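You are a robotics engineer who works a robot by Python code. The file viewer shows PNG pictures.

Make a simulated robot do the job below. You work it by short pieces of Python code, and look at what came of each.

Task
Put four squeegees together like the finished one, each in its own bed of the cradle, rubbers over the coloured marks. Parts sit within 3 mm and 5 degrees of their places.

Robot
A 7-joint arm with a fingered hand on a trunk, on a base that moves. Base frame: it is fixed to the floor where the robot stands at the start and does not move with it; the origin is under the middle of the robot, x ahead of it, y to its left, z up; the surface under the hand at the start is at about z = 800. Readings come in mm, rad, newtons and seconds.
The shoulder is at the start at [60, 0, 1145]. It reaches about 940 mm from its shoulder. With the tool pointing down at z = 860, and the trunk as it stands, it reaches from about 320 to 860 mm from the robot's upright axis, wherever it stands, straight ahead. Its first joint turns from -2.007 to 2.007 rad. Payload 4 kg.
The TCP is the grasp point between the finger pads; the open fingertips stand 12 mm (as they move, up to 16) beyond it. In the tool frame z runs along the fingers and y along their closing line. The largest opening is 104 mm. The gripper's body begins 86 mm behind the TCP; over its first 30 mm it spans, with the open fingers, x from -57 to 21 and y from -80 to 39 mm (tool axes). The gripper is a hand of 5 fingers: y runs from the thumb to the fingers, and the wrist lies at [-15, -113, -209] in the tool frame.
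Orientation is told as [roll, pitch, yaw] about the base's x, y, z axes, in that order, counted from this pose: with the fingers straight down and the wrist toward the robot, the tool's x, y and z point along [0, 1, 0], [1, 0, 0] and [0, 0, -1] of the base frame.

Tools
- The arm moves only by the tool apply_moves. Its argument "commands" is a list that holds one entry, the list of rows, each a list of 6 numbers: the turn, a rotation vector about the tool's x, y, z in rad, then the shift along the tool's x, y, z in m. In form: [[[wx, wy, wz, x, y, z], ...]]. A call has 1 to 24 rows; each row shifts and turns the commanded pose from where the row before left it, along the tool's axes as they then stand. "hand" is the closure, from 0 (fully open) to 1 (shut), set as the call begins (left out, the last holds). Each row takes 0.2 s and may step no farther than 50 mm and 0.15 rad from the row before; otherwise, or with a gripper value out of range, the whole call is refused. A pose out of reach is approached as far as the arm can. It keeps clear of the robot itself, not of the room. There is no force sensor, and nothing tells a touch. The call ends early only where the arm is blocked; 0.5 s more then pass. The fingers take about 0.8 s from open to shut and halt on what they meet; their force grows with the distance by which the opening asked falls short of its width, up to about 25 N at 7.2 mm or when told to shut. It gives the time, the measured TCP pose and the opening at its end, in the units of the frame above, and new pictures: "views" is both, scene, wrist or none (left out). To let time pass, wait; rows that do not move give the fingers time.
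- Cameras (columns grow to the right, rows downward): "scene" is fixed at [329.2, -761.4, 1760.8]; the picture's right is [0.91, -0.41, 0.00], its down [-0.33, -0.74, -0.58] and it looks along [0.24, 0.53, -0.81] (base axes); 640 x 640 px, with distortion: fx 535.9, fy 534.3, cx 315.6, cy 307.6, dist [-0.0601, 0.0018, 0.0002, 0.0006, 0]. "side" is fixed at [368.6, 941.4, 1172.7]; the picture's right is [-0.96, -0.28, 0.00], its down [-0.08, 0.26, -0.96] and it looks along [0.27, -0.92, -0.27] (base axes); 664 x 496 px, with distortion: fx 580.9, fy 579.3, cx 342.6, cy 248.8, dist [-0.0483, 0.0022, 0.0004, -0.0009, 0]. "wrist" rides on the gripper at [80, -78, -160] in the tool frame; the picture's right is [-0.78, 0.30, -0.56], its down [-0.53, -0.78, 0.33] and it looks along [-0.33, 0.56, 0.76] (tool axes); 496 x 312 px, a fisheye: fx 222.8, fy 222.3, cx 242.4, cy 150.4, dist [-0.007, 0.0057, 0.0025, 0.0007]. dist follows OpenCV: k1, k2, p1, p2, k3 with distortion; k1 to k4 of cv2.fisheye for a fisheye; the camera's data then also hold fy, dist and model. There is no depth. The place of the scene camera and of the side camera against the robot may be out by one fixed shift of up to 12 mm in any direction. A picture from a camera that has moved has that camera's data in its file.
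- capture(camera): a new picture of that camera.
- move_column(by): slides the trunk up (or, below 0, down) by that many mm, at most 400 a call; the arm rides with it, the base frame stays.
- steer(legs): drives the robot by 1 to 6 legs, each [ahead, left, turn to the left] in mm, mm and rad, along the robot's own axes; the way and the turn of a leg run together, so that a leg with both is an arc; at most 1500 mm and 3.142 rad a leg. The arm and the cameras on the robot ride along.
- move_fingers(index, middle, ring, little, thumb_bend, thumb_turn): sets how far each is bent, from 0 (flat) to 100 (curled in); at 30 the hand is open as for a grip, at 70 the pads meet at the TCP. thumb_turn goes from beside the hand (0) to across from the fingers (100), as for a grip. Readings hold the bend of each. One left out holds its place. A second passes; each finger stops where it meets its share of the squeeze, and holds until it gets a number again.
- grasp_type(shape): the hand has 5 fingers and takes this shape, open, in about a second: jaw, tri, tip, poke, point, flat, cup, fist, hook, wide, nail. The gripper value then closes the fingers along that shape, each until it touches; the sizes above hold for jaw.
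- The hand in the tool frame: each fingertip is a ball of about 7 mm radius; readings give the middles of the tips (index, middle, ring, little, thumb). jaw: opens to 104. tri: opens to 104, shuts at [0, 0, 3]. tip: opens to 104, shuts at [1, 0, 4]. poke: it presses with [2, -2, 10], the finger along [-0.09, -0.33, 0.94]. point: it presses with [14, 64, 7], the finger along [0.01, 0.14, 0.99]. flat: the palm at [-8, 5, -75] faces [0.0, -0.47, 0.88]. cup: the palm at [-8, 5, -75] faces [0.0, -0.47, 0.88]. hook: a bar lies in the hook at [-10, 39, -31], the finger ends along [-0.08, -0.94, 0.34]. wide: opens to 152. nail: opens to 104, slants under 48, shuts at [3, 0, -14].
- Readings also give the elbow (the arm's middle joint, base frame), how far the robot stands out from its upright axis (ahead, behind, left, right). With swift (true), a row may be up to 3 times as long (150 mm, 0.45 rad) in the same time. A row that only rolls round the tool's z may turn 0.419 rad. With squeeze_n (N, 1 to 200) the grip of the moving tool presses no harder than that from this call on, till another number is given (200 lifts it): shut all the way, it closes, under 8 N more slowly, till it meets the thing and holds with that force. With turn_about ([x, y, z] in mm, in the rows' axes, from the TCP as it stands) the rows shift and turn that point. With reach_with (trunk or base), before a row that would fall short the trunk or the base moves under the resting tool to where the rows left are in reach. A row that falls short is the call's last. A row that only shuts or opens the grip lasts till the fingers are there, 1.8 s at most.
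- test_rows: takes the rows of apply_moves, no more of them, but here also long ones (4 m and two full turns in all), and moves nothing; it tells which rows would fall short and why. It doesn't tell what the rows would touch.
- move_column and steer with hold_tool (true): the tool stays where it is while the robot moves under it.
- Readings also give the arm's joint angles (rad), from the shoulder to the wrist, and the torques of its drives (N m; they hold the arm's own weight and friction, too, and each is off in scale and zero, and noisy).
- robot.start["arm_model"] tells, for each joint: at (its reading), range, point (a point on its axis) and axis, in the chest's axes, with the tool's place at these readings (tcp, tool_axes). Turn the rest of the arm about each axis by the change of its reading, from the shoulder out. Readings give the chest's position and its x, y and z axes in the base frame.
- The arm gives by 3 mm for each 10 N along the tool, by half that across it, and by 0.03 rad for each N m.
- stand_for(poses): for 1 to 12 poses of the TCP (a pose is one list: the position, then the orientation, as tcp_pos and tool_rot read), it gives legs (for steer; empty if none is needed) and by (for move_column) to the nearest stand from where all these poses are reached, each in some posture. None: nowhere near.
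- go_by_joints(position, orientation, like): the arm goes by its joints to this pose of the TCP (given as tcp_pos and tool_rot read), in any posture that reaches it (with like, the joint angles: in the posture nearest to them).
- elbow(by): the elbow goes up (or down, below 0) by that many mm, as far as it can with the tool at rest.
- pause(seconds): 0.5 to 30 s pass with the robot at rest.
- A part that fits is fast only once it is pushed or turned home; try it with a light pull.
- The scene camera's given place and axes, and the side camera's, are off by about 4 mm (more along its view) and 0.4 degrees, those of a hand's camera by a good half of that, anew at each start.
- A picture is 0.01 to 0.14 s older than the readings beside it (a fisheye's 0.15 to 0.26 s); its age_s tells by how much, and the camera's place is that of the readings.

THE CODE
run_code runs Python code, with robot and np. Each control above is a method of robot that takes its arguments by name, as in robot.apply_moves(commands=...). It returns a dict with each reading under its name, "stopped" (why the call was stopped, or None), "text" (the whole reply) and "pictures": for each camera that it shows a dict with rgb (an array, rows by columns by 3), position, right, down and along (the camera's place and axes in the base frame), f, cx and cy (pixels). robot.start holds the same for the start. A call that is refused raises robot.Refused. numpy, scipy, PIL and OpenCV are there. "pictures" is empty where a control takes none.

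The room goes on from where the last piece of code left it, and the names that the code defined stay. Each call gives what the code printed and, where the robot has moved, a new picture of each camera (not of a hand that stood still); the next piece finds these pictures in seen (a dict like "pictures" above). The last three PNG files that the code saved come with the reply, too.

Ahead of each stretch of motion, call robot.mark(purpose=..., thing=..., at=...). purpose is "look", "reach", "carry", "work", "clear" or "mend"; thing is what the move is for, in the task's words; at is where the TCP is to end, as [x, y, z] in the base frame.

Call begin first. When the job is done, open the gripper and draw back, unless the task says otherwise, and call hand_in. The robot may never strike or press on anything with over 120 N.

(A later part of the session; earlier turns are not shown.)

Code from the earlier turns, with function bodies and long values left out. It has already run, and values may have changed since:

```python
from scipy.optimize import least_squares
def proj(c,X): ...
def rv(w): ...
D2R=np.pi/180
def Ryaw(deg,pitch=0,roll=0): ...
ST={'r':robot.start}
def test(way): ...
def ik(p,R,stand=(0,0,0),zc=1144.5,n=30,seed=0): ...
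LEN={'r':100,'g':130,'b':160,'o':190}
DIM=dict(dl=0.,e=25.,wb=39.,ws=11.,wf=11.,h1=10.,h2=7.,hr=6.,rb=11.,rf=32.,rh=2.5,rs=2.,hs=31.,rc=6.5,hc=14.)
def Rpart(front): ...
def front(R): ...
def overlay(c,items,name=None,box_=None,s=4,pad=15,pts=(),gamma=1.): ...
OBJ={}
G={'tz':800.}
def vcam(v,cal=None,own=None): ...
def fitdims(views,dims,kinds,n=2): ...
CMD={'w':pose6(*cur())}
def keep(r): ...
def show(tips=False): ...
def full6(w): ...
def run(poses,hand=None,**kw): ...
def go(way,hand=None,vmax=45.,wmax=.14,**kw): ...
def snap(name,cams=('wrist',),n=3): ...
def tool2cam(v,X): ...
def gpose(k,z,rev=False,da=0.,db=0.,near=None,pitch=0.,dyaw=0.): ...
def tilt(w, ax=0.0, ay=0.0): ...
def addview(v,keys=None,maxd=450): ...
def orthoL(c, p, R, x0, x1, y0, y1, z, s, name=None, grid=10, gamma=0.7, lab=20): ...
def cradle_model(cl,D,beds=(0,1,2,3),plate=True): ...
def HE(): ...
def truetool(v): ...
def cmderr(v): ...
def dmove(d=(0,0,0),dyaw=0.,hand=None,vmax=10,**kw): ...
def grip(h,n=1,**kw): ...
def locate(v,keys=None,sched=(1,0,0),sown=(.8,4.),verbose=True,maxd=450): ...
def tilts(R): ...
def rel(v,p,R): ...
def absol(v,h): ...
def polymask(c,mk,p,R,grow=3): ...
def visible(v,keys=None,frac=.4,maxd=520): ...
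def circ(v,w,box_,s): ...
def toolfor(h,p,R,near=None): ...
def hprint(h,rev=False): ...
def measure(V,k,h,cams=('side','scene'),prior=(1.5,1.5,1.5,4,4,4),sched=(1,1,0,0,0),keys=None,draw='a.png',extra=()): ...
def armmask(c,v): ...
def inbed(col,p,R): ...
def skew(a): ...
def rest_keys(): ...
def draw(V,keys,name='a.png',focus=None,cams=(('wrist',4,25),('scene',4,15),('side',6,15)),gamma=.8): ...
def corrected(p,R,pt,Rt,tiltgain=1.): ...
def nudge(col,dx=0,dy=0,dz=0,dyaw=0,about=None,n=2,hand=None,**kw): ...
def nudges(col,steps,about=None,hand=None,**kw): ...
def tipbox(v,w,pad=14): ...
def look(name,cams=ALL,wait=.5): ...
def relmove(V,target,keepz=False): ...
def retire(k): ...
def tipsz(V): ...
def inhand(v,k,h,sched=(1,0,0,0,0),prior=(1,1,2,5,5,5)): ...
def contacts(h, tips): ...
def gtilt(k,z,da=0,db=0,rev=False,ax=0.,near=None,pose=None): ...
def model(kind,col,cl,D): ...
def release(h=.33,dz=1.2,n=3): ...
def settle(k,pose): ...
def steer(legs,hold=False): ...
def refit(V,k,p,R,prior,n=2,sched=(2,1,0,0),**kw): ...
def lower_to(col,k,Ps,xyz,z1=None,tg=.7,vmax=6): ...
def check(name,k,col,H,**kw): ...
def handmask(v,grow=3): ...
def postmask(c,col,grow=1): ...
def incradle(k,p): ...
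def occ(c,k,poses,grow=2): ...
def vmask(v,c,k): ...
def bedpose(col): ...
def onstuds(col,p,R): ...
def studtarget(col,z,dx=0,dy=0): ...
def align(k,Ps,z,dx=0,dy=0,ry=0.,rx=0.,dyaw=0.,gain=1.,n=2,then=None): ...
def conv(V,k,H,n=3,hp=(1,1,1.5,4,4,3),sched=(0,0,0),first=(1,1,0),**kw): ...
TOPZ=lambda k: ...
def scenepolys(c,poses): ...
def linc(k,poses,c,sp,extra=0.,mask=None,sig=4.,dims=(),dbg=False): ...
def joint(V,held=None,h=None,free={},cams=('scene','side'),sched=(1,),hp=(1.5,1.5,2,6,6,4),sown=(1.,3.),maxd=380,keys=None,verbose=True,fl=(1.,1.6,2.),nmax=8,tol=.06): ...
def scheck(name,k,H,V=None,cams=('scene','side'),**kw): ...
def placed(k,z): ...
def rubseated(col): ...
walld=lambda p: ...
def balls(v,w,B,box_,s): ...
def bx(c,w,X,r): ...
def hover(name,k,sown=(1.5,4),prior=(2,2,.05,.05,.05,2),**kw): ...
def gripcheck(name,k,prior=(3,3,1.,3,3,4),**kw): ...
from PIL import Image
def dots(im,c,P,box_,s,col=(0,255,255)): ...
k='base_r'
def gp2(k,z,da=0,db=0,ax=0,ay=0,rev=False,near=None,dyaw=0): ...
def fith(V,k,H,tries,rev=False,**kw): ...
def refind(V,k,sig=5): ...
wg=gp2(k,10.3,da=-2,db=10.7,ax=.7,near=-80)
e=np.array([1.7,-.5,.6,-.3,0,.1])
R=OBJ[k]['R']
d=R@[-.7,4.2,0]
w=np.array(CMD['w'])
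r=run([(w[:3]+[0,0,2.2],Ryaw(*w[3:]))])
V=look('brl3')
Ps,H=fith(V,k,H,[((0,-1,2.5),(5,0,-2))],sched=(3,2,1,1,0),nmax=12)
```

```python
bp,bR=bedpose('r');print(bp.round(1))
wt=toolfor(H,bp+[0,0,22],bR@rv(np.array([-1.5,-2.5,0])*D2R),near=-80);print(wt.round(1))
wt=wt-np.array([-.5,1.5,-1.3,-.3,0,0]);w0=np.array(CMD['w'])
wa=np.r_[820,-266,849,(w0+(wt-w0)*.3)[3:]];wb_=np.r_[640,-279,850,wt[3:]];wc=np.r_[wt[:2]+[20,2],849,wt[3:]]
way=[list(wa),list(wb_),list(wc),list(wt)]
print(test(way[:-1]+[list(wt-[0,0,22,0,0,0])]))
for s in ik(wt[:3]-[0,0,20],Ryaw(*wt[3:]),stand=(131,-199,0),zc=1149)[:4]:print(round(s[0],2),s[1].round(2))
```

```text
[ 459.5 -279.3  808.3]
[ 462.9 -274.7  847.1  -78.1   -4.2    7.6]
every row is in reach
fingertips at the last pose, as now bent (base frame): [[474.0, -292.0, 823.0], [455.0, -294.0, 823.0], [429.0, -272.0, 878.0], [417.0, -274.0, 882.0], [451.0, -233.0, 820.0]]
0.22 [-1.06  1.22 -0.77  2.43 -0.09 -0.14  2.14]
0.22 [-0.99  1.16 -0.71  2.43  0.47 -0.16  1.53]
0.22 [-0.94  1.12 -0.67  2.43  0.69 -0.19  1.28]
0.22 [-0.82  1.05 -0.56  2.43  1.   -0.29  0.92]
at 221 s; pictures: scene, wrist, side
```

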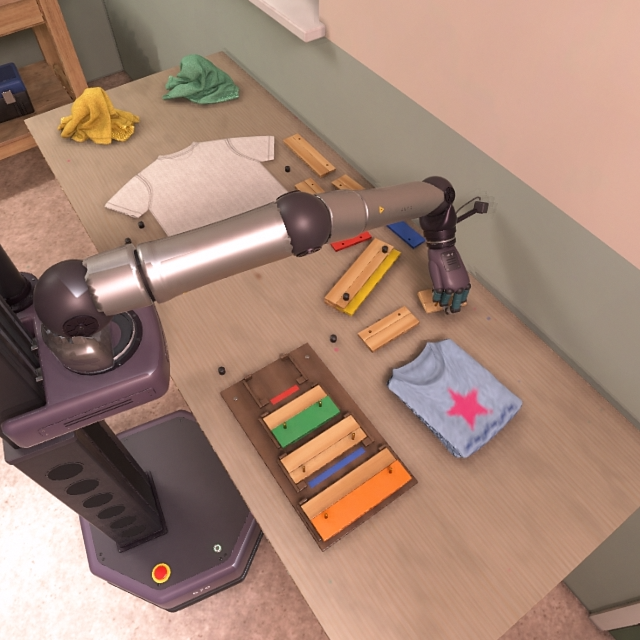

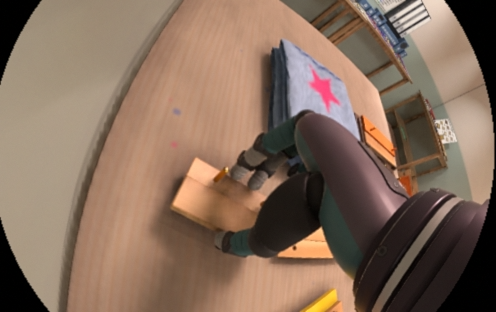

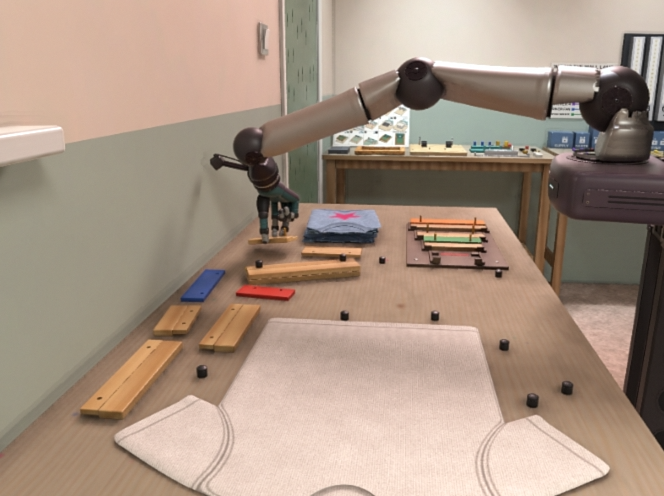

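```python
go(way,vmax=28,wmax=.05)
V,Ps,H=check('brh',k,'r',H,sched=(2,1,0,0),nmax=12)
print(contacts(H,V['wrist']['tips']))
```

```text
t 226.2 tcp [465.1, -274.1, 845.6, -77.98, -4.41, 7.39] err [1.73, 2.13, -2.77, -0.23, -0.18, -0.17] width 46.2 q [0.92, 1.45, 1.03, 2.46, -2.17, 1.84, 3.01] chest [131.1, -199.9, 1147.5]
own [-0.4 -1.  -1.1  6.  -4.  -0.1] cmderr [ 1.    2.08 -3.06 -0.31  0.18  0.03] {'wr:top_g': 3.7, 'wr:rub_g': 6.4, 'wr:base_b': 2.0, 'wr:base_g': 2.4, 'wr:cap_6': 3.6, 'wr:cradle': 2.9, 'wr:base_r': 4.4, 'sc:base_r': 2.2, 'si:base_r': 1.6} its 14 step 0.25
(array([-8.08,  2.13, 14.28]), array([  8.39, -10.95,   5.13])) in bed (array([ 0.34, -0.84, 21.94]), array([-4.6 , -3.3 , -2.66]))
[[-14.6, 12.2, 13.8], [5.2, 9.7, 12.8], [-0.3, -47.3, 5.8]]
at 226 s; pictures: scene, wrist, side, a.png
```

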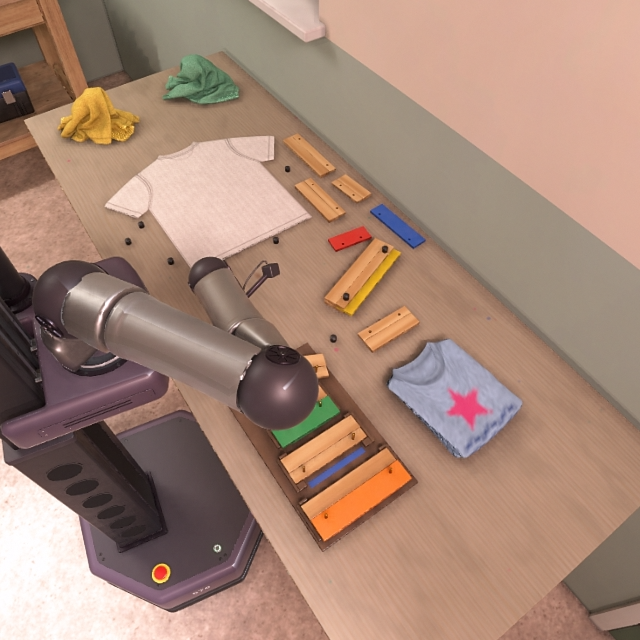

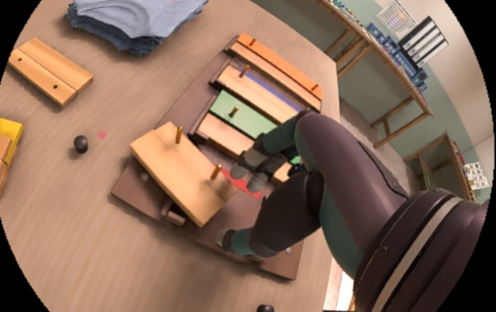

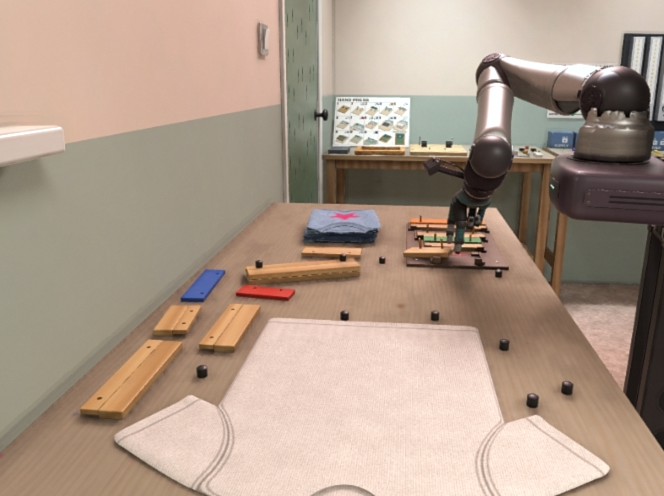

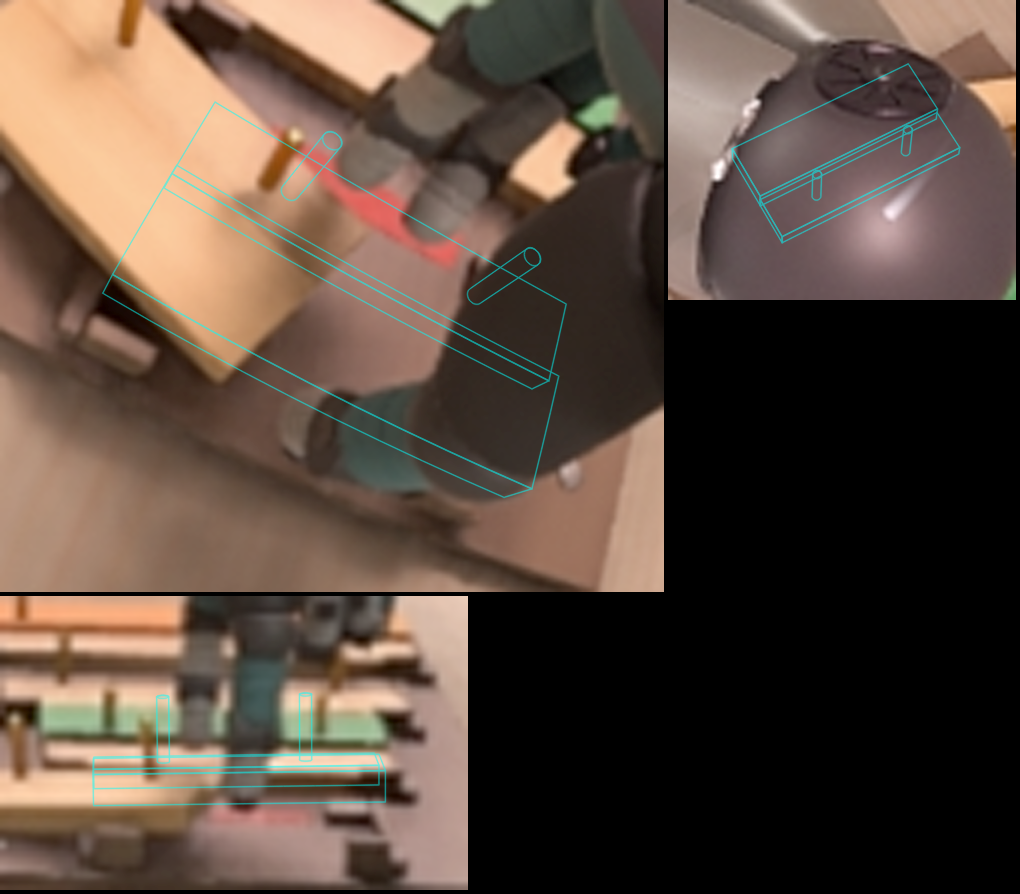

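```python
show(True);print(ST['r']['elbow'])
v=V['wrist'];v['own']=np.zeros(6);c=vcam(v)
Image.fromarray(overlay(c,[],box_=np.array([105,100,265,245]),s=7,gamma=.7)).save('b.png')
Image.fromarray(overlay(vcam(V['side']),[],box_=np.array([395,220,515,280]),s=10,gamma=.7)).save('c.png')
def pnp(v,X,u,p0,R0):
    c=vcam(v);X=np.array(X,float);u=np.array(u,float)
    f=lambda x:(proj(c,p0+x[:3]+X@(rv(x[3:])@R0).T)-u).ravel()
    s=least_squares(f,np.zeros(6),x_scale=[1,1,1,.01,.01,.01]);print('pnp rms',np.sqrt(np.mean(s.fun**2)).round(2));return p0+s.x[:3],rv(s.x[3:])@R0
X=[[-25,0,31],[25,0,31],[-25,0,7],[25,0,7],[-49.7,-40.7,11],[49.7,-40.7,11],[-49.7,10.9,7]]
u=[[179,127],[218,167],[177,141],[212,178],[130,145],[199,221],[167,122]]
p,R=pnp(v,X,u,bp+[50,0,8],Rpart(-95));print(inbed('r',p,R))
o=OBJ[k];o.update(held=False);o['p'],o['R']=p,R
Ps=joint(V,free={k:[3,3,3,5,5,5]},cams=('side',),sched=(3,2,1,0),nmax=12);print(inbed('r',*Ps[k]));o['p'],o['R']=Ps[k];draw(V,[k])
```

```text
t 226.2 tcp [465.1, -274.1, 845.6, -77.98, -4.41, 7.39] err [1.73, 2.13, -2.77, -0.23, -0.18, -0.17] width 46.2 q [0.92, 1.45, 1.03, 2.46, -2.17, 1.84, 3.01] chest [131.1, -199.9, 1147.5]
  bend [59.0, 67.0, 95.0, 96.0, 48.0, 100.0] tips [[7.5, 17.4, 5.4], [-11.8, 13.3, 2.2], [-25.2, -7.2, -56.1], [-35.9, -7.9, -62.0], [-1.9, -43.6, 2.3]] tau [-1.09, -12.46, 2.88, 0.67, -0.42, 0.77, -0.34]
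[400.5, -476.1, 1189.3]
pnp rms 1.19
(array([-52.09,  16.69,   2.21]), array([  2.5 ,  -7.17, -20.86]))
own [-0.3 -1.1 -1.   6.1 -3.1 -0.4] cmderr [ 1.08  2.01 -3.03 -0.32  0.2  -0.02] {'wr:top_g': 3.3, 'wr:rub_g': 6.9, 'wr:base_b': 1.5, 'wr:base_g': 2.8, 'wr:base_r': 1.2, 'wr:cap_6': 3.7, 'wr:cradle': 1.7, 'si:base_r': 4.7} its 15 step 0.25
(array([-50.94,  14.93,   6.82]), array([  1.37,  -6.84, -20.54]))
at 226 s; pictures: b.png, c.png, a.png
```

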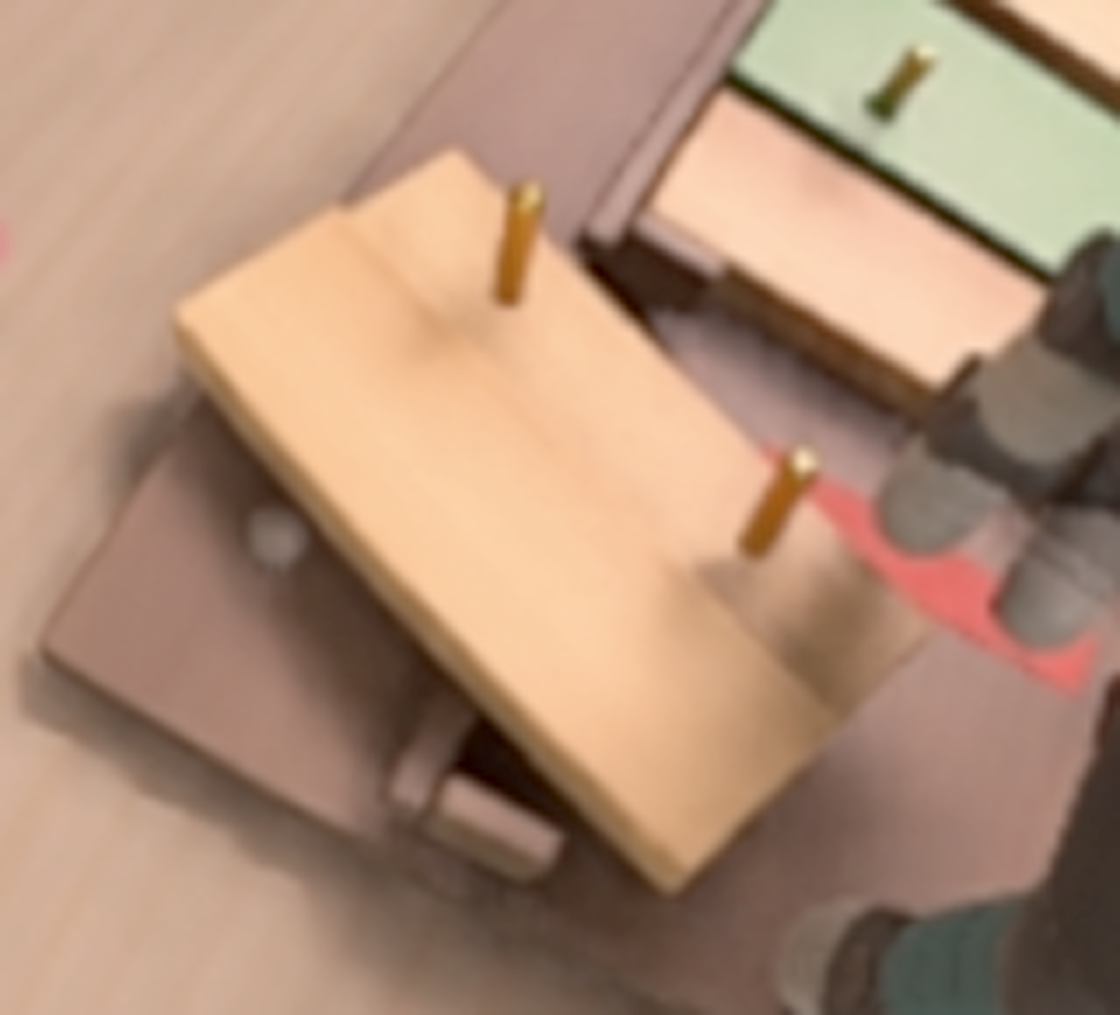

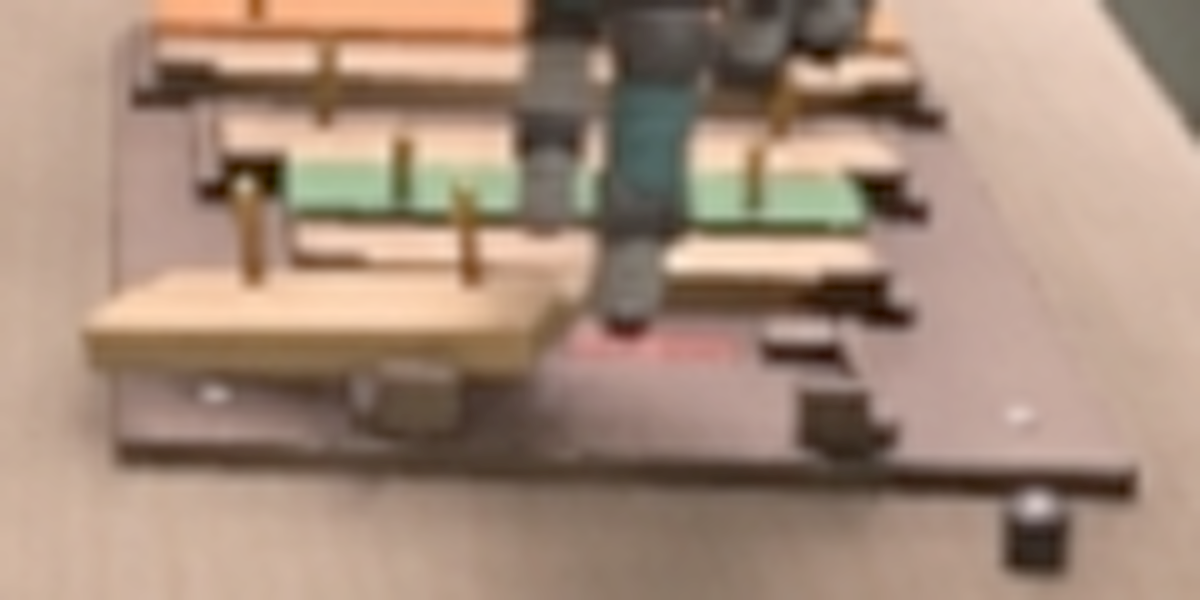

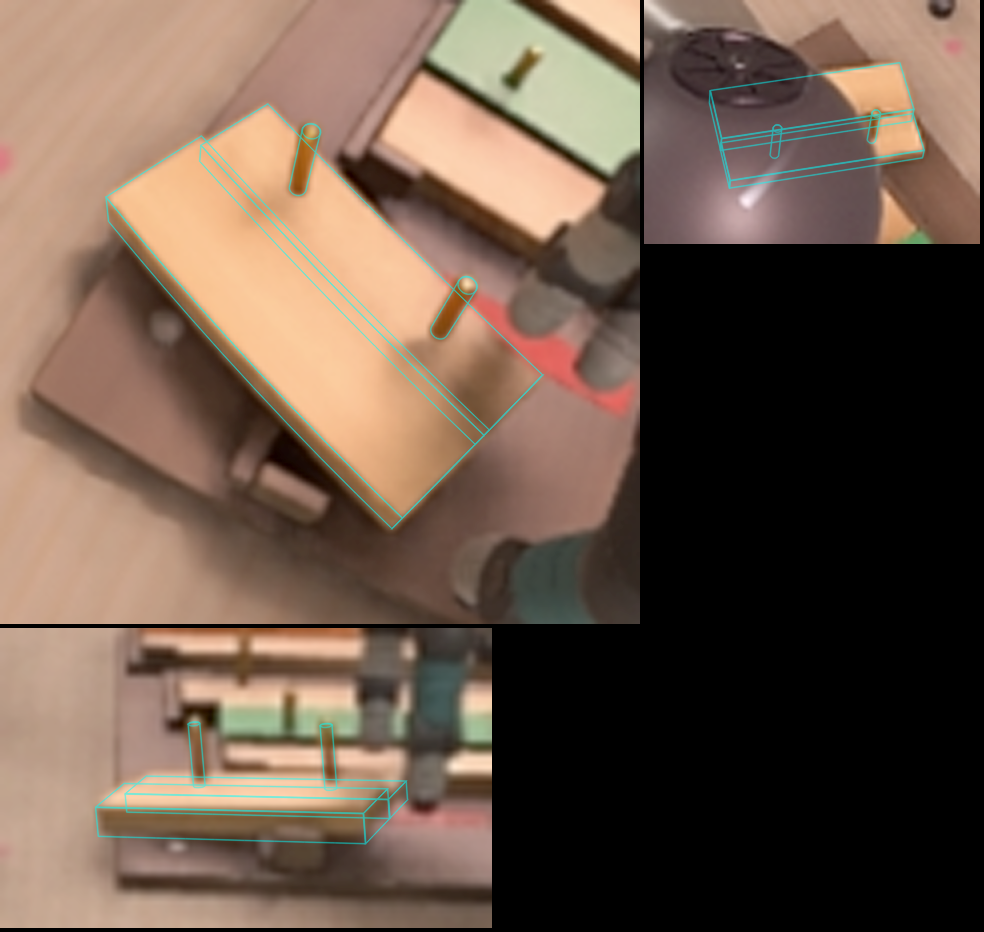

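```python
def reachinfo(w,stand,zc=1149):
    s=ik(np.array(w[:3]),Ryaw(*w[3:]),stand=stand,zc=zc,n=16)
    return None if not s else (round(s[0][0],2),s[0][1].round(2).tolist())
T={'top_o':gp2('top_o',10.5,near=0),'top_g':gp2('top_g',10.5,near=90),'top_r':gp2('top_r',10.5,rev=True,near=0),'rub_b':gp2('rub_b',-7,near=0),'rub_r':gp2('rub_r',-7,near=90),
   'bed_r':[459,-277,820,-80,0,0],'bed_r_rev':[457,-264,830,100,0,0],'bed_o':[504,-530,830,-80,0,0],'regrip':[510,-258,826,-100.6,0,-7]}
for st in ((100,-70,0),(110,-80,0)):
    print(st)
    for n,w in T.items(): print('  ',n,reachinfo(w,st))
```

```text
(100, -70, 0)
   top_o (np.float64(0.45), [-0.45, 1.6, 0.83, 0.48, 1.69, -0.76, -2.18])
   top_g (np.float64(0.45), [0.59, 1.57, 0.64, 0.48, -0.13, 1.52, -2.16])
   top_r (np.float64(0.82), [-0.4, 1.35, -0.16, 0.86, 0.25, 0.3, -0.08])
   rub_b (np.float64(0.72), [0.19, 1.53, 0.77, 0.76, -1.1, 0.46, 0.29])
   rub_r (np.float64(0.75), [0.1, 1.41, 0.17, 0.78, 0.54, 1.09, -1.96])
   bed_r (np.float64(0.42), [-0.41, 1.13, -0.78, 2.23, -0.28, -0.18, 1.72])
   bed_r_rev (np.float64(0.64), [1.32, 1.18, 0.79, 1.7, -0.39, 1.05, -2.17])
   bed_o (np.float64(1.02), [0.47, 1.07, -0.5, 1.63, 0.0, 0.01, 0.77])
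   regrip (np.float64(0.75), [-0.49, 1.18, -0.84, 1.9, 0.3, 0.5, 1.41])
(110, -80, 0)
   top_o (np.float64(0.47), [-0.46, 1.6, 0.85, 0.51, 1.64, -0.78, -2.14])
   top_g (np.float64(0.56), [0.57, 1.49, 0.45, 0.62, 0.07, 1.45, -2.2])
   top_r (np.float64(0.86), [-0.07, 1.43, 0.69, 0.9, -1.35, 0.49, 0.8])
   rub_b (np.float64(0.79), [0.19, 1.49, 0.72, 0.82, -1.12, 0.43, 0.38])
   rub_r (np.float64(0.82), [0.19, 1.41, 0.42, 0.85, 0.26, 1.0, -1.86])
   bed_r (np.float64(0.38), [-0.45, 1.13, -0.78, 2.27, -0.23, -0.2, 1.7])
   bed_r_rev (np.float64(0.62), [1.33, 1.17, 0.79, 1.75, -0.4, 1.02, -2.16])
   bed_o (np.float64(0.97), [0.46, 1.05, -0.51, 1.68, 0.01, -0.03, 0.77])
   regrip (np.float64(0.71), [-0.52, 1.17, -0.84, 1.94, 0.3, 0.49, 1.43])
at 226 s; pictures: none, as the robot has not moved
```

```python
def cradle_boxes():
    D=DIM;B=[]
    for i,col in enumerate('rgbo'):
        yb=D['yb']+i*D['pitch'];X=LEN[col]/2+D['cx']
        for s in (-1,1):
            sx=lambda a,b:sorted((s*a,s*b))
            B+=[(col+'wall',*sx(X,X+D['wt']),yb-D['bt'],yb+D['gap']+D['pl'],0,D['wh']),(col+'post',*sx(X-D['bw'],X),yb-D['bt'],yb,0,D['bh']),(col+'pad',*sx(X-D['bw'],X),yb+D['gap'],yb+D['gap']+D['pl'],0,D['ph'])]
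        if col!='r':B.append((col+'base',-X+1,X-1,yb+1,yb+30,0,11))
    B.append(('plate',-105,105,-180,180,-7,0));return B
def clear(P,r):
    o=OBJ['cradle'];q=o['R'].T@(P-o['p']);best=[]
    for n,x0,x1,y0,y1,z0,z1 in cradle_boxes():
        d=np.linalg.norm(np.maximum(0,np.maximum([x0,y0,z0]-q,q-[x1,y1,z1])))-r;best.append((round(d,1),n))
    return min(best)
p,R=OBJ[k]['p'],OBJ[k]['R']
for da in (2,4,6,8):
    out=[]
    for nm,x,y0,s in (('idx',da-8.6,10.9,1),('mid',da+8.6,10.9,1),('th',da,-40.7,-1)):
        for gap in (6,10):
            c_=np.array([x,y0+s*gap,4.6]);out.append((nm,gap,min(clear(p+R@c_,7.3),clear(p+R@(c_+[0,s*3,-9]),.5),clear(p+R@(c_+[0,s*3,17]),8))))
    print(da,out)
```

```text
2 [('idx', 6, (np.float64(1.2), 'gpost')), ('idx', 10, (np.float64(-2.6), 'gpost')), ('mid', 6, (np.float64(-1.4), 'rpad')), ('mid', 10, (np.float64(1.1), 'rpad')), ('th', 6, (np.float64(-0.0), 'plate')), ('th', 10, (np.float64(-0.2), 'plate'))]
4 [('idx', 6, (np.float64(1.3), 'rpad')), ('idx', 10, (np.float64(-1.6), 'gpost')), ('mid', 6, (np.float64(-1.3), 'rpad')), ('mid', 10, (np.float64(1.2), 'rpad')), ('th', 6, (np.float64(0.2), 'plate')), ('th', 10, (np.float64(0.0), 'plate'))]
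6 [('idx', 6, (np.float64(0.8), 'rpad')), ('idx', 10, (np.float64(-0.1), 'gpost')), ('mid', 6, (np.float64(-0.5), 'rpad')), ('mid', 10, (np.float64(1.7), 'rpad')), ('th', 6, (np.float64(-0.4), 'rwall')), ('th', 10, (np.float64(0.2), 'plate'))]
8 [('idx', 6, (np.float64(0.3), 'rpad')), ('idx', 10, (np.float64(1.5), 'gpost')), ('mid', 6, (np.float64(0.7), 'rpad')), ('mid', 10, (np.float64(2.6), 'rpad')), ('th', 6, (np.float64(-2.0), 'rwall')), ('th', 10, (np.float64(-0.9), 'rwall'))]
at 226 s; pictures: none, as the robot has not moved
```

```python
wg=gtilt(k,8.3,da=7,db=0,ax=1.0,near=-90);print(wg.round(1))
robot.mark(purpose='mend',thing='red squeegee base',at=[float(x) for x in wg[:3]])
w=np.array(CMD['w'])
go([[w[0]+2,w[1]+2,w[2]+22,w[3],w[4]*.5,w[5]*.4],[w[0]+18,w[1]+6,w[2]+32,w[3]-2,0,-2]],hand=1-57/104,vmax=20,wmax=.08,squeeze_n=12);show()
steer([[-23,124,0]],hold=True)
print(ST['r']['elbow'])
Rg=Ryaw(*wg[3:]);wh=wg+np.r_[-Rg[:,2]*24,0,0,0]
print(test([list(wh+[0,0,18,0,0,0]),list(wg)]))
```

```text
[ 509.1 -269.1  823.5 -100.6   -1.6   -6.5]
t 227.6 tcp [482.5, -267.9, 878.7, -80.1, 0.11, -2.18] err [1.13, 2.33, -1.67, -0.35, 0.11, -0.18] width 55.3 q [0.92, 1.3, 1.2, 2.34, -1.82, 1.74, 2.8] chest [132.3, -198.9, 1146.8]
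robot [105.5, -79.6, 0.003] 
t 230.8 tcp [482.5, -269.2, 877.4, -80.16, -0.06, -2.01] err [1.14, 2.33, -1.67, -0.35, -0.06, -0.01] width 55.3 q [1.26, 1.2, 1.14, 2.24, -1.98, 1.5, 2.42] chest [108.7, -77.0, 1147.6]
[266.0, -386.2, 1272.5]
every row is in reach
fingertips at the last pose, as now bent (base frame): [[511.0, -305.0, 821.0], [493.0, -302.0, 823.0], [492.0, -257.0, 883.0], [482.0, -254.0, 889.0], [514.0, -232.0, 821.0]]
at 231 s; pictures: scene, wrist, side
```

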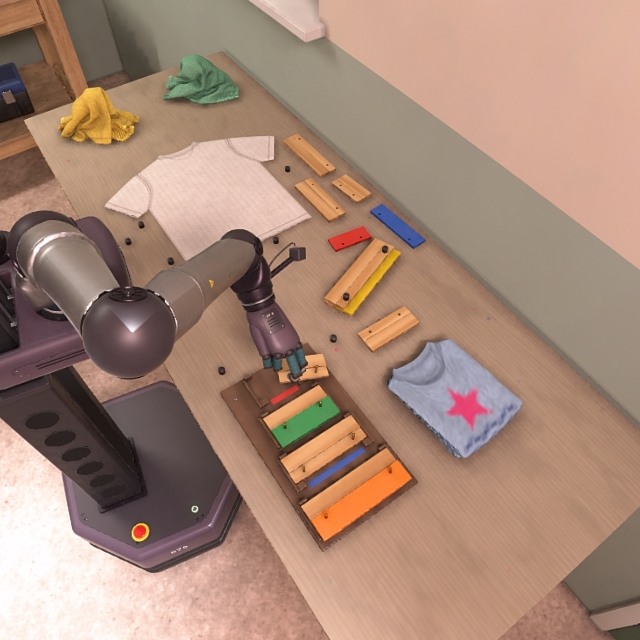

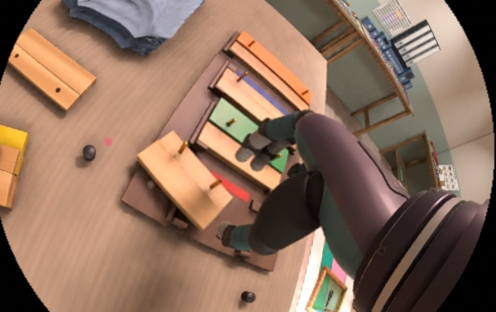

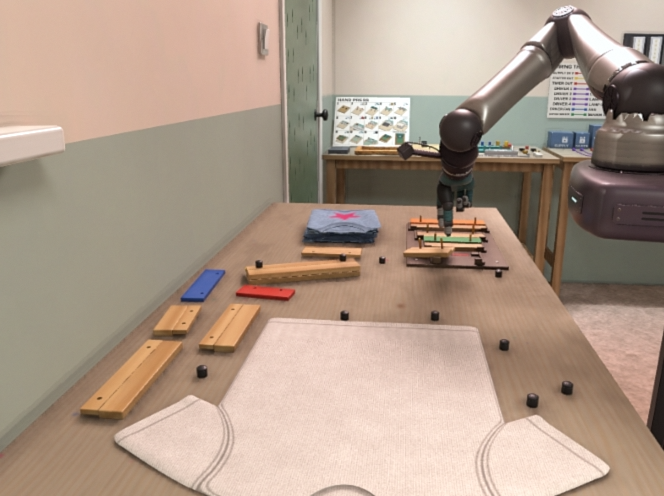

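```python
e=np.array([.3,1.8,-1.5,-.3,0,0]);wh=wg+np.r_[-Rg[:,2]*19,0,0,0]
go([list(wh-e+[0,0,20,0,0,0]),list(wh-e)],vmax=22,wmax=.12)
def hover6(name,k,prior=(1.5,1.5,1.5,2,2,2),**kw):
    V=look(name);show(True);Ps=joint(V,free={k:list(prior)},**{'sched':(2,1,0),'nmax':12,'sown':(1.5,4),**kw});o=OBJ[k]
    print('moved',(Ps[k][0]-o['p']).round(2),'tips in part',contacts(rel(V['wrist'],*Ps[k]),V['wrist']['tips']));o['p'],o['R']=Ps[k];draw(V,[k]);return V,Ps
V,Ps=hover6('brr',k);print(inbed('r',*Ps[k]),hprint(rel(V['wrist'],*Ps[k])))
```

```text
t 233.7 tcp [512.5, -268.2, 844.3, -100.55, -1.72, -6.36] err [1.48, 2.61, 0.41, -0.24, -0.16, 0.09] width 55.3 q [1.05, 1.33, 1.08, 1.94, -1.77, 1.66, 2.6] chest [109.1, -76.8, 1147.4]
  bend [48.0, 48.0, 95.0, 96.0, 50.0, 100.0] tips [[8.9, 34.6, 4.1], [-9.1, 35.5, 3.7], [-25.2, -7.2, -56.1], [-35.9, -7.9, -62.0], [-1.3, -36.8, 2.7]] tau [-0.89, -15.29, 4.53, -2.23, -0.45, 0.7, -0.31]
own [-0.6  1.   0.5  4.1 -0.8 -0.4] cmderr [ 0.94  2.68  0.79 -0.38  0.09  0.02] {'wr:top_g': 4.7, 'wr:rub_g': 3.0, 'wr:base_b': 2.1, 'wr:base_g': 3.4, 'wr:base_r': 1.0, 'wr:cap_6': 4.7, 'wr:cap_7': 2.9, 'wr:cradle': 6.4, 'sc:base_r': 2.1, 'si:base_r': 1.7} its 7 step 0.06
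moved [-0.63  0.56  1.08] tips in part [[-2.6, 19.4, 24.0], [15.4, 20.5, 24.0], [8.4, -51.9, 26.4]]
(array([-50.41,  14.28,   7.9 ]), array([  1.09,  -8.07, -21.27])) (array([ 5.97, 15.6 , 28.36]), array([-1.  , -1.27,  0.65]))
at 234 s; pictures: scene, wrist, side, a.png
```

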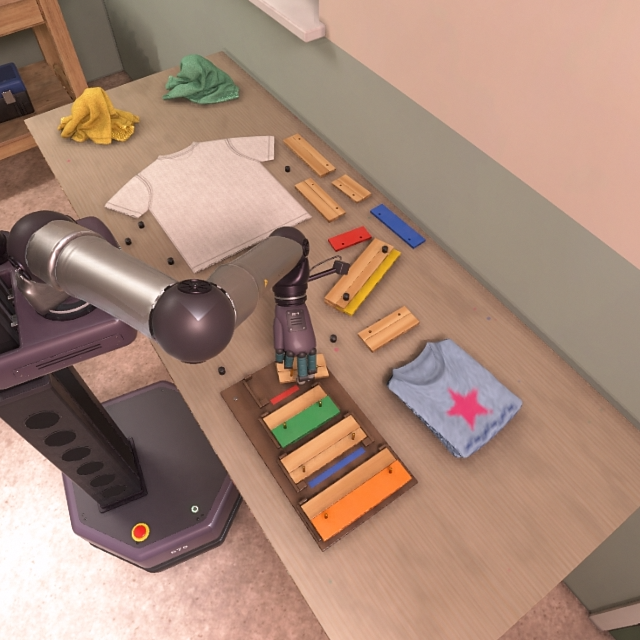

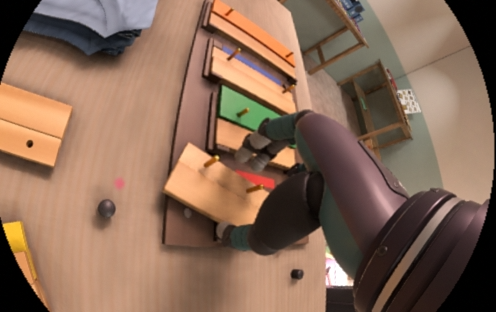

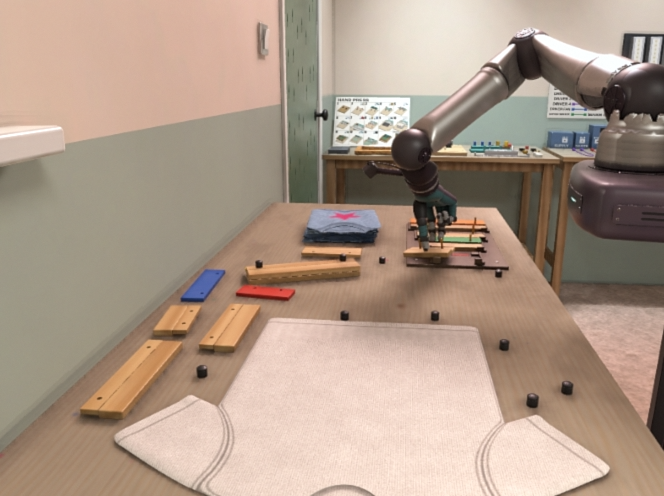

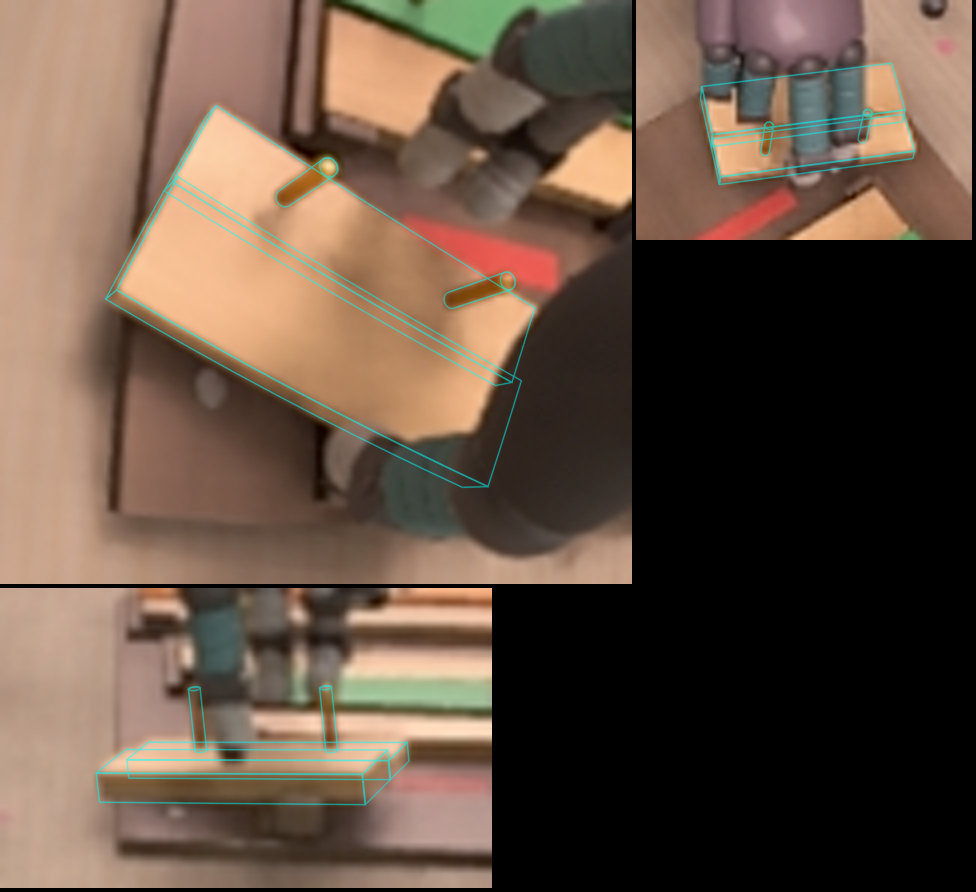

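```python
p,R=Ps[k];tp=np.array(contacts(rel(V['wrist'],p,R),V['wrist']['tips']));d=np.array([-.3,.8,-19.5])
print([min(clear(p+R@(t+d),7.3),clear(p+R@(t+d+[0,0,-9]),.5)) for t in tp])
dmove(R@d,dyaw=-.5,vmax=8)
V,Ps=hover6('brr2',k,sched=(1,0));print(inbed('r',*Ps[k]),hprint(rel(V['wrist'],*Ps[k])))
```

```text
[(np.float64(1.0), 'gpost'), (np.float64(3.0), 'rpad'), (np.float64(1.5), 'rwall')]
t 235.3 tcp [509.5, -268.5, 824.4, -101.24, -1.66, -6.47] err [1.07, 3.49, -0.18, -0.42, -0.1, -0.02] width 55.3 q [1.04, 1.38, 1.04, 1.93, -1.81, 1.65, 2.62] chest [109.1, -76.8, 1147.6]
  bend [48.0, 48.0, 95.0, 96.0, 50.0, 100.0] tips [[8.9, 34.6, 4.1], [-9.1, 35.5, 3.7], [-25.2, -7.2, -56.1], [-35.9, -7.9, -62.0], [-1.3, -36.8, 2.7]] tau [-1.01, -15.72, 4.49, -1.72, -0.43, 0.74, -0.32]
own [ 0.5  0.1  0.8  5.3 -4.8 -0.3] cmderr [ 0.64  2.97  0.12 -0.35  0.27  0.12] {'wr:top_g': 3.6, 'wr:rub_g': 5.1, 'wr:base_b': 1.4, 'wr:base_g': 3.1, 'wr:base_r': 0.5, 'wr:cap_6': 4.9, 'wr:cap_7': 3.8, 'wr:cradle': 6.4, 'sc:base_r': 2.5, 'si:base_r': 0.8} its 5 step 0.05
moved [-0.08  0.25  0.42] tips in part [[-2.6, 20.2, 3.2], [15.4, 21.1, 3.2], [7.8, -51.1, 6.1]]
(array([-50.37,  14.02,   8.32]), array([  1.22,  -7.95, -21.17])) (array([ 6.31, 14.47,  7.72]), array([-1.35, -1.22,  0.12]))
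at 235 s; pictures: scene, wrist, side, a.png
```

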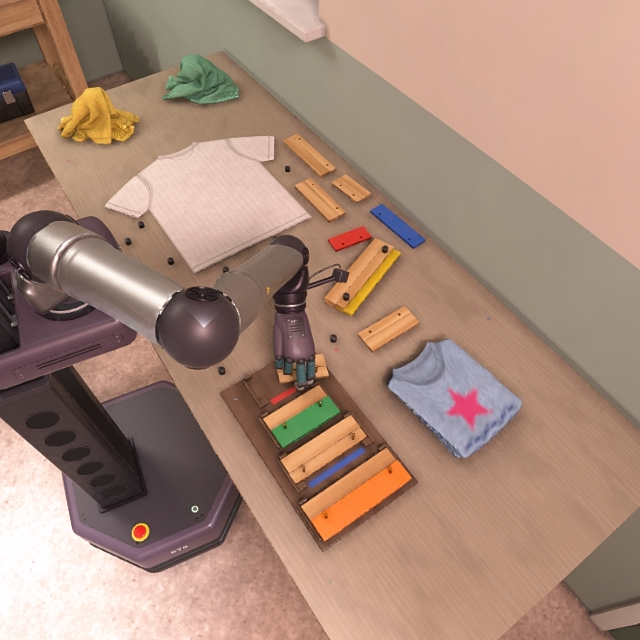

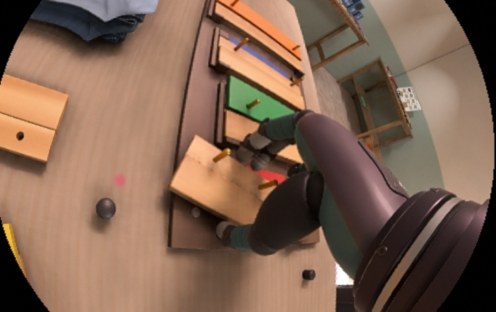

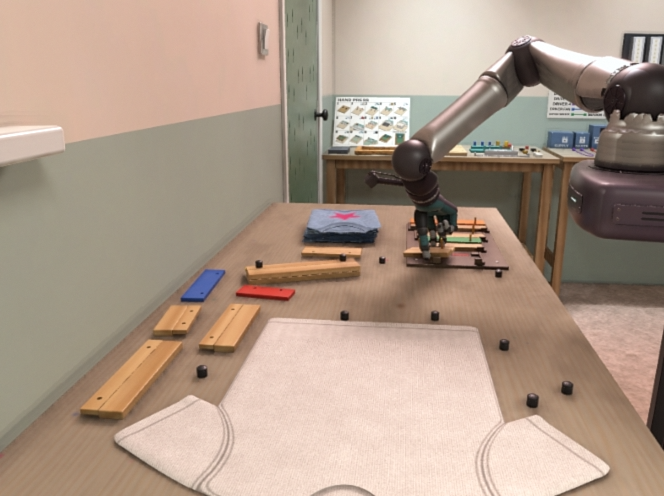

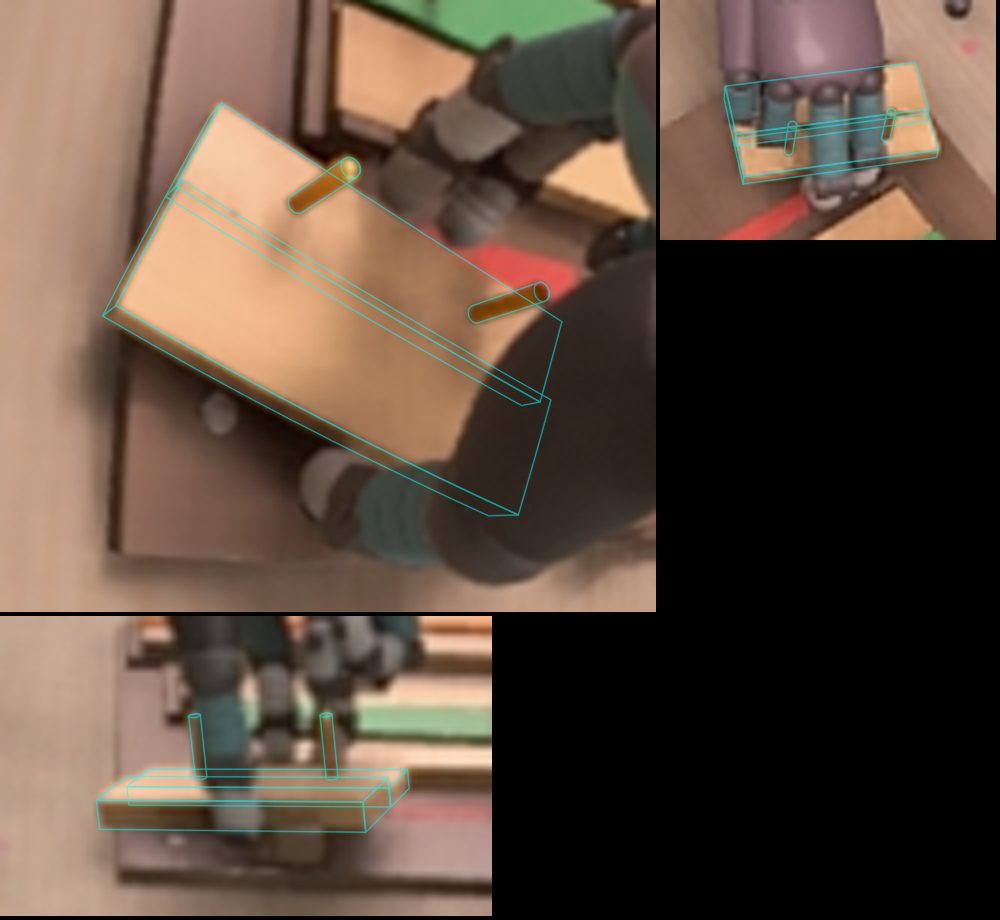

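```python
H=rel(V['wrist'],*Ps[k]);H=(H[0]+[0,.3,1.0],H[1])
w=np.array(CMD['w']);r=run([(w[:3]+[0,0,1.0],Ryaw(*w[3:]))]*3,hand=1.,squeeze_n=12);show(True)
assert 46<r['gripper_width']<52
retire(k);bp,bR=bedpose('r')
wt=toolfor(H,bp+[0,0,21],bR,near=-80)-np.array([.7,2.6,-.3,-.35,.1,0]);print(wt.round(1))
robot.mark(purpose='carry',thing='red squeegee base',at=[float(x) for x in toolfor(H,bp,bR,near=-80)[:3]])
w=np.array(CMD['w'])
go([np.r_[w[:2],w[2]+20,w[3],w[4],w[5]*.6],np.r_[wt[:2]+[8,0],wt[2]+6,wt[3:]],wt],vmax=14,wmax=.09)
V,Ps,H=check('brh2',k,'r',H,sched=(2,1,0,0),nmax=12);print(contacts(H,V['wrist']['tips']))
```

```text
t 236.4 tcp [509.0, -268.6, 825.1, -101.24, -1.66, -6.47] err [0.57, 3.39, -0.48, -0.42, -0.1, -0.02] width 46.9 q [1.04, 1.37, 1.04, 1.93, -1.81, 1.65, 2.62] chest [109.2, -76.7, 1147.6]
  bend [52.0, 52.0, 98.0, 99.0, 52.0, 100.0] tips [[8.1, 31.5, 3.4], [-9.0, 31.2, 3.7], [-24.2, -6.4, -60.7], [-34.7, -7.6, -65.8], [0.1, -30.5, 2.5]] tau [-0.72, -15.62, 4.3, -1.67, -0.43, 0.86, -0.34]
[ 449.9 -268.7  838.6  -79.6    1.2    1.2]
t 239.0 tcp [449.4, -266.1, 839.0, -80.16, 1.43, 1.32] err [-0.48, 2.6, 0.44, -0.55, 0.19, 0.09] width 47.1 q [1.3, 1.25, 1.0, 2.33, -2.17, 1.42, 2.56] chest [108.6, -76.9, 1147.1]
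own [ 0.1 -0.1 -0.9  4.2 -1.5 -1.2] cmderr [-0.18  3.12 -0.04 -0.46  0.29  0.21] {'wr:top_g': 3.9, 'wr:rub_g': 6.9, 'wr:base_b': 3.0, 'wr:base_g': 6.7, 'wr:cap_6': 3.3, 'wr:cap_7': 2.2, 'wr:cradle': 1.4, 'wr:base_r': 1.6, 'sc:base_r': 2.4, 'si:base_r': 4.4} its 9 step 0.06
(array([ 6.74, 15.19,  8.31]), array([-0.3 , -1.98, -0.21])) in bed (array([ 0.34, -0.25, 21.64]), array([-1.23, -0.54,  0.23]))
[[-1.1, 16.3, 4.9], [16.0, 16.0, 4.0], [6.7, -45.7, 5.8]]
at 239 s; pictures: scene, wrist, side, a.png
```

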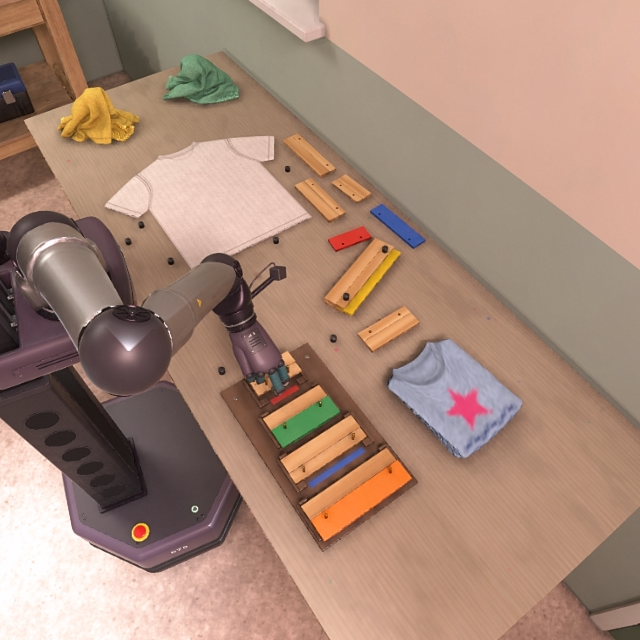

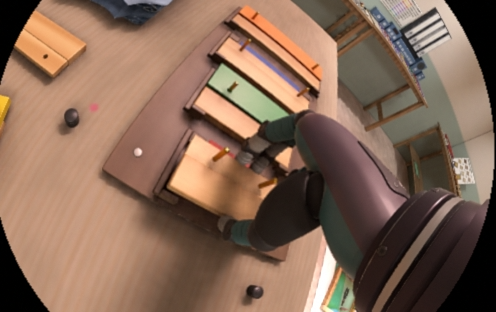

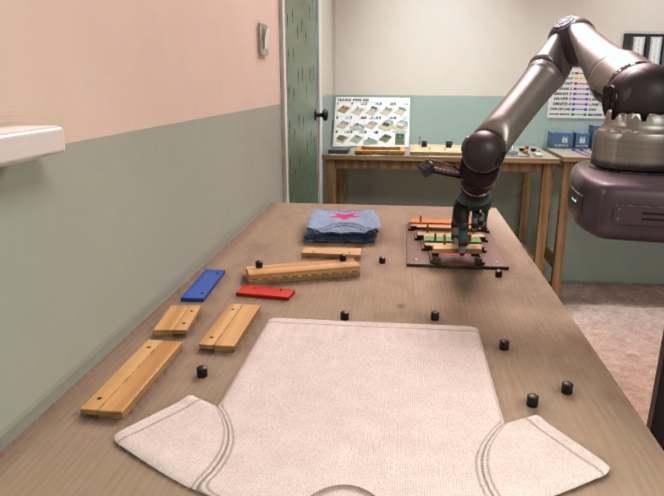

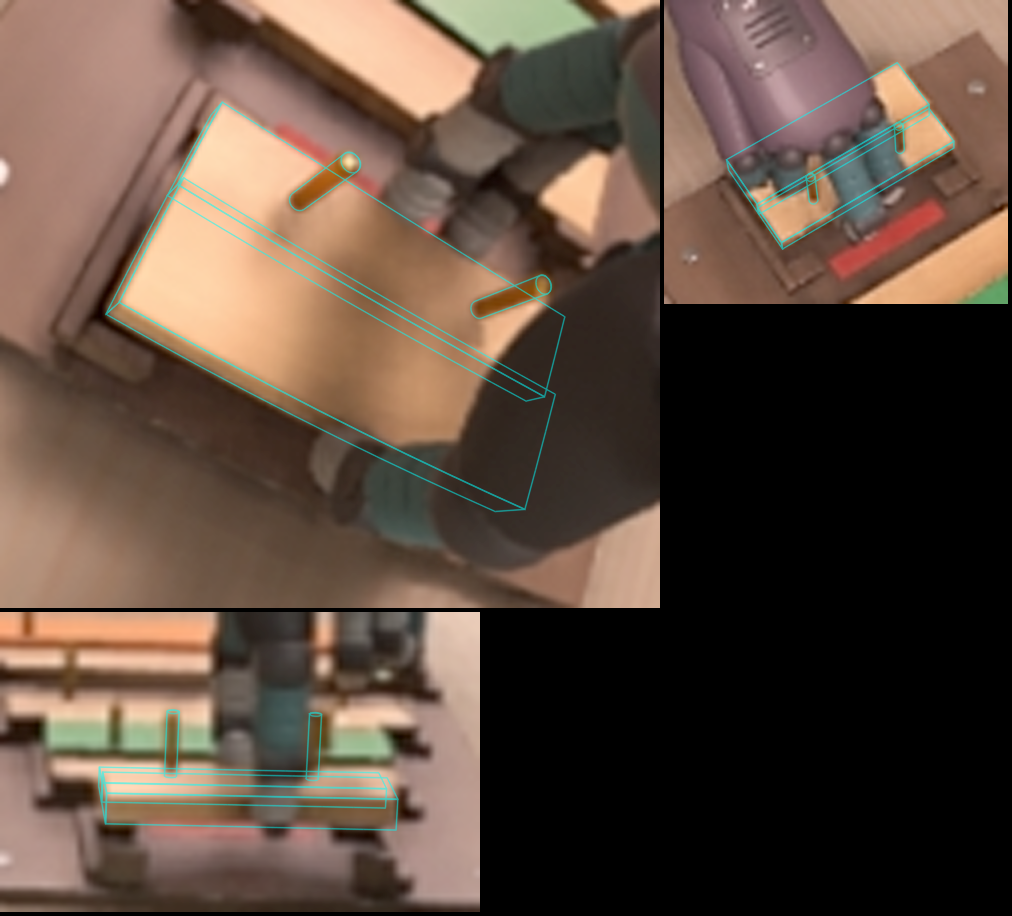

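```python
lower_to('r',k,Ps,[0,.5,10],z1=18)
V,Ps,H=check('brh3',k,'r',H,nmax=12)
```

```text
t 240.8 tcp [451.7, -264.1, 826.2, -80.16, 0.63, 1.49] err [1.38, 5.13, -0.49, -0.33, 0.24, -0.11] width 47.1 q [1.28, 1.29, 0.95, 2.31, -2.21, 1.43, 2.6] chest [108.6, -76.9, 1147.1]
own [-0.2 -0.5 -0.7  0.4 -3.2  0.2] cmderr [ 0.31  3.42 -1.   -0.19  0.28 -0.01] {'wr:top_g': 5.3, 'wr:rub_g': 7.8, 'wr:base_b': 2.2, 'wr:base_g': 5.4, 'wr:cap_6': 4.1, 'wr:cap_7': 2.4, 'wr:cradle': 1.2, 'wr:base_r': 0.8, 'sc:base_r': 3.1, 'si:base_r': 2.7} its 4 step 0.03
(array([ 6.69, 15.09,  7.76]), array([-0.53, -2.57, -0.39])) in bed (array([-0.48,  0.16,  9.61]), array([-0.14, -0.97,  0.45]))
at 241 s; pictures: scene, wrist, side, a.png
```

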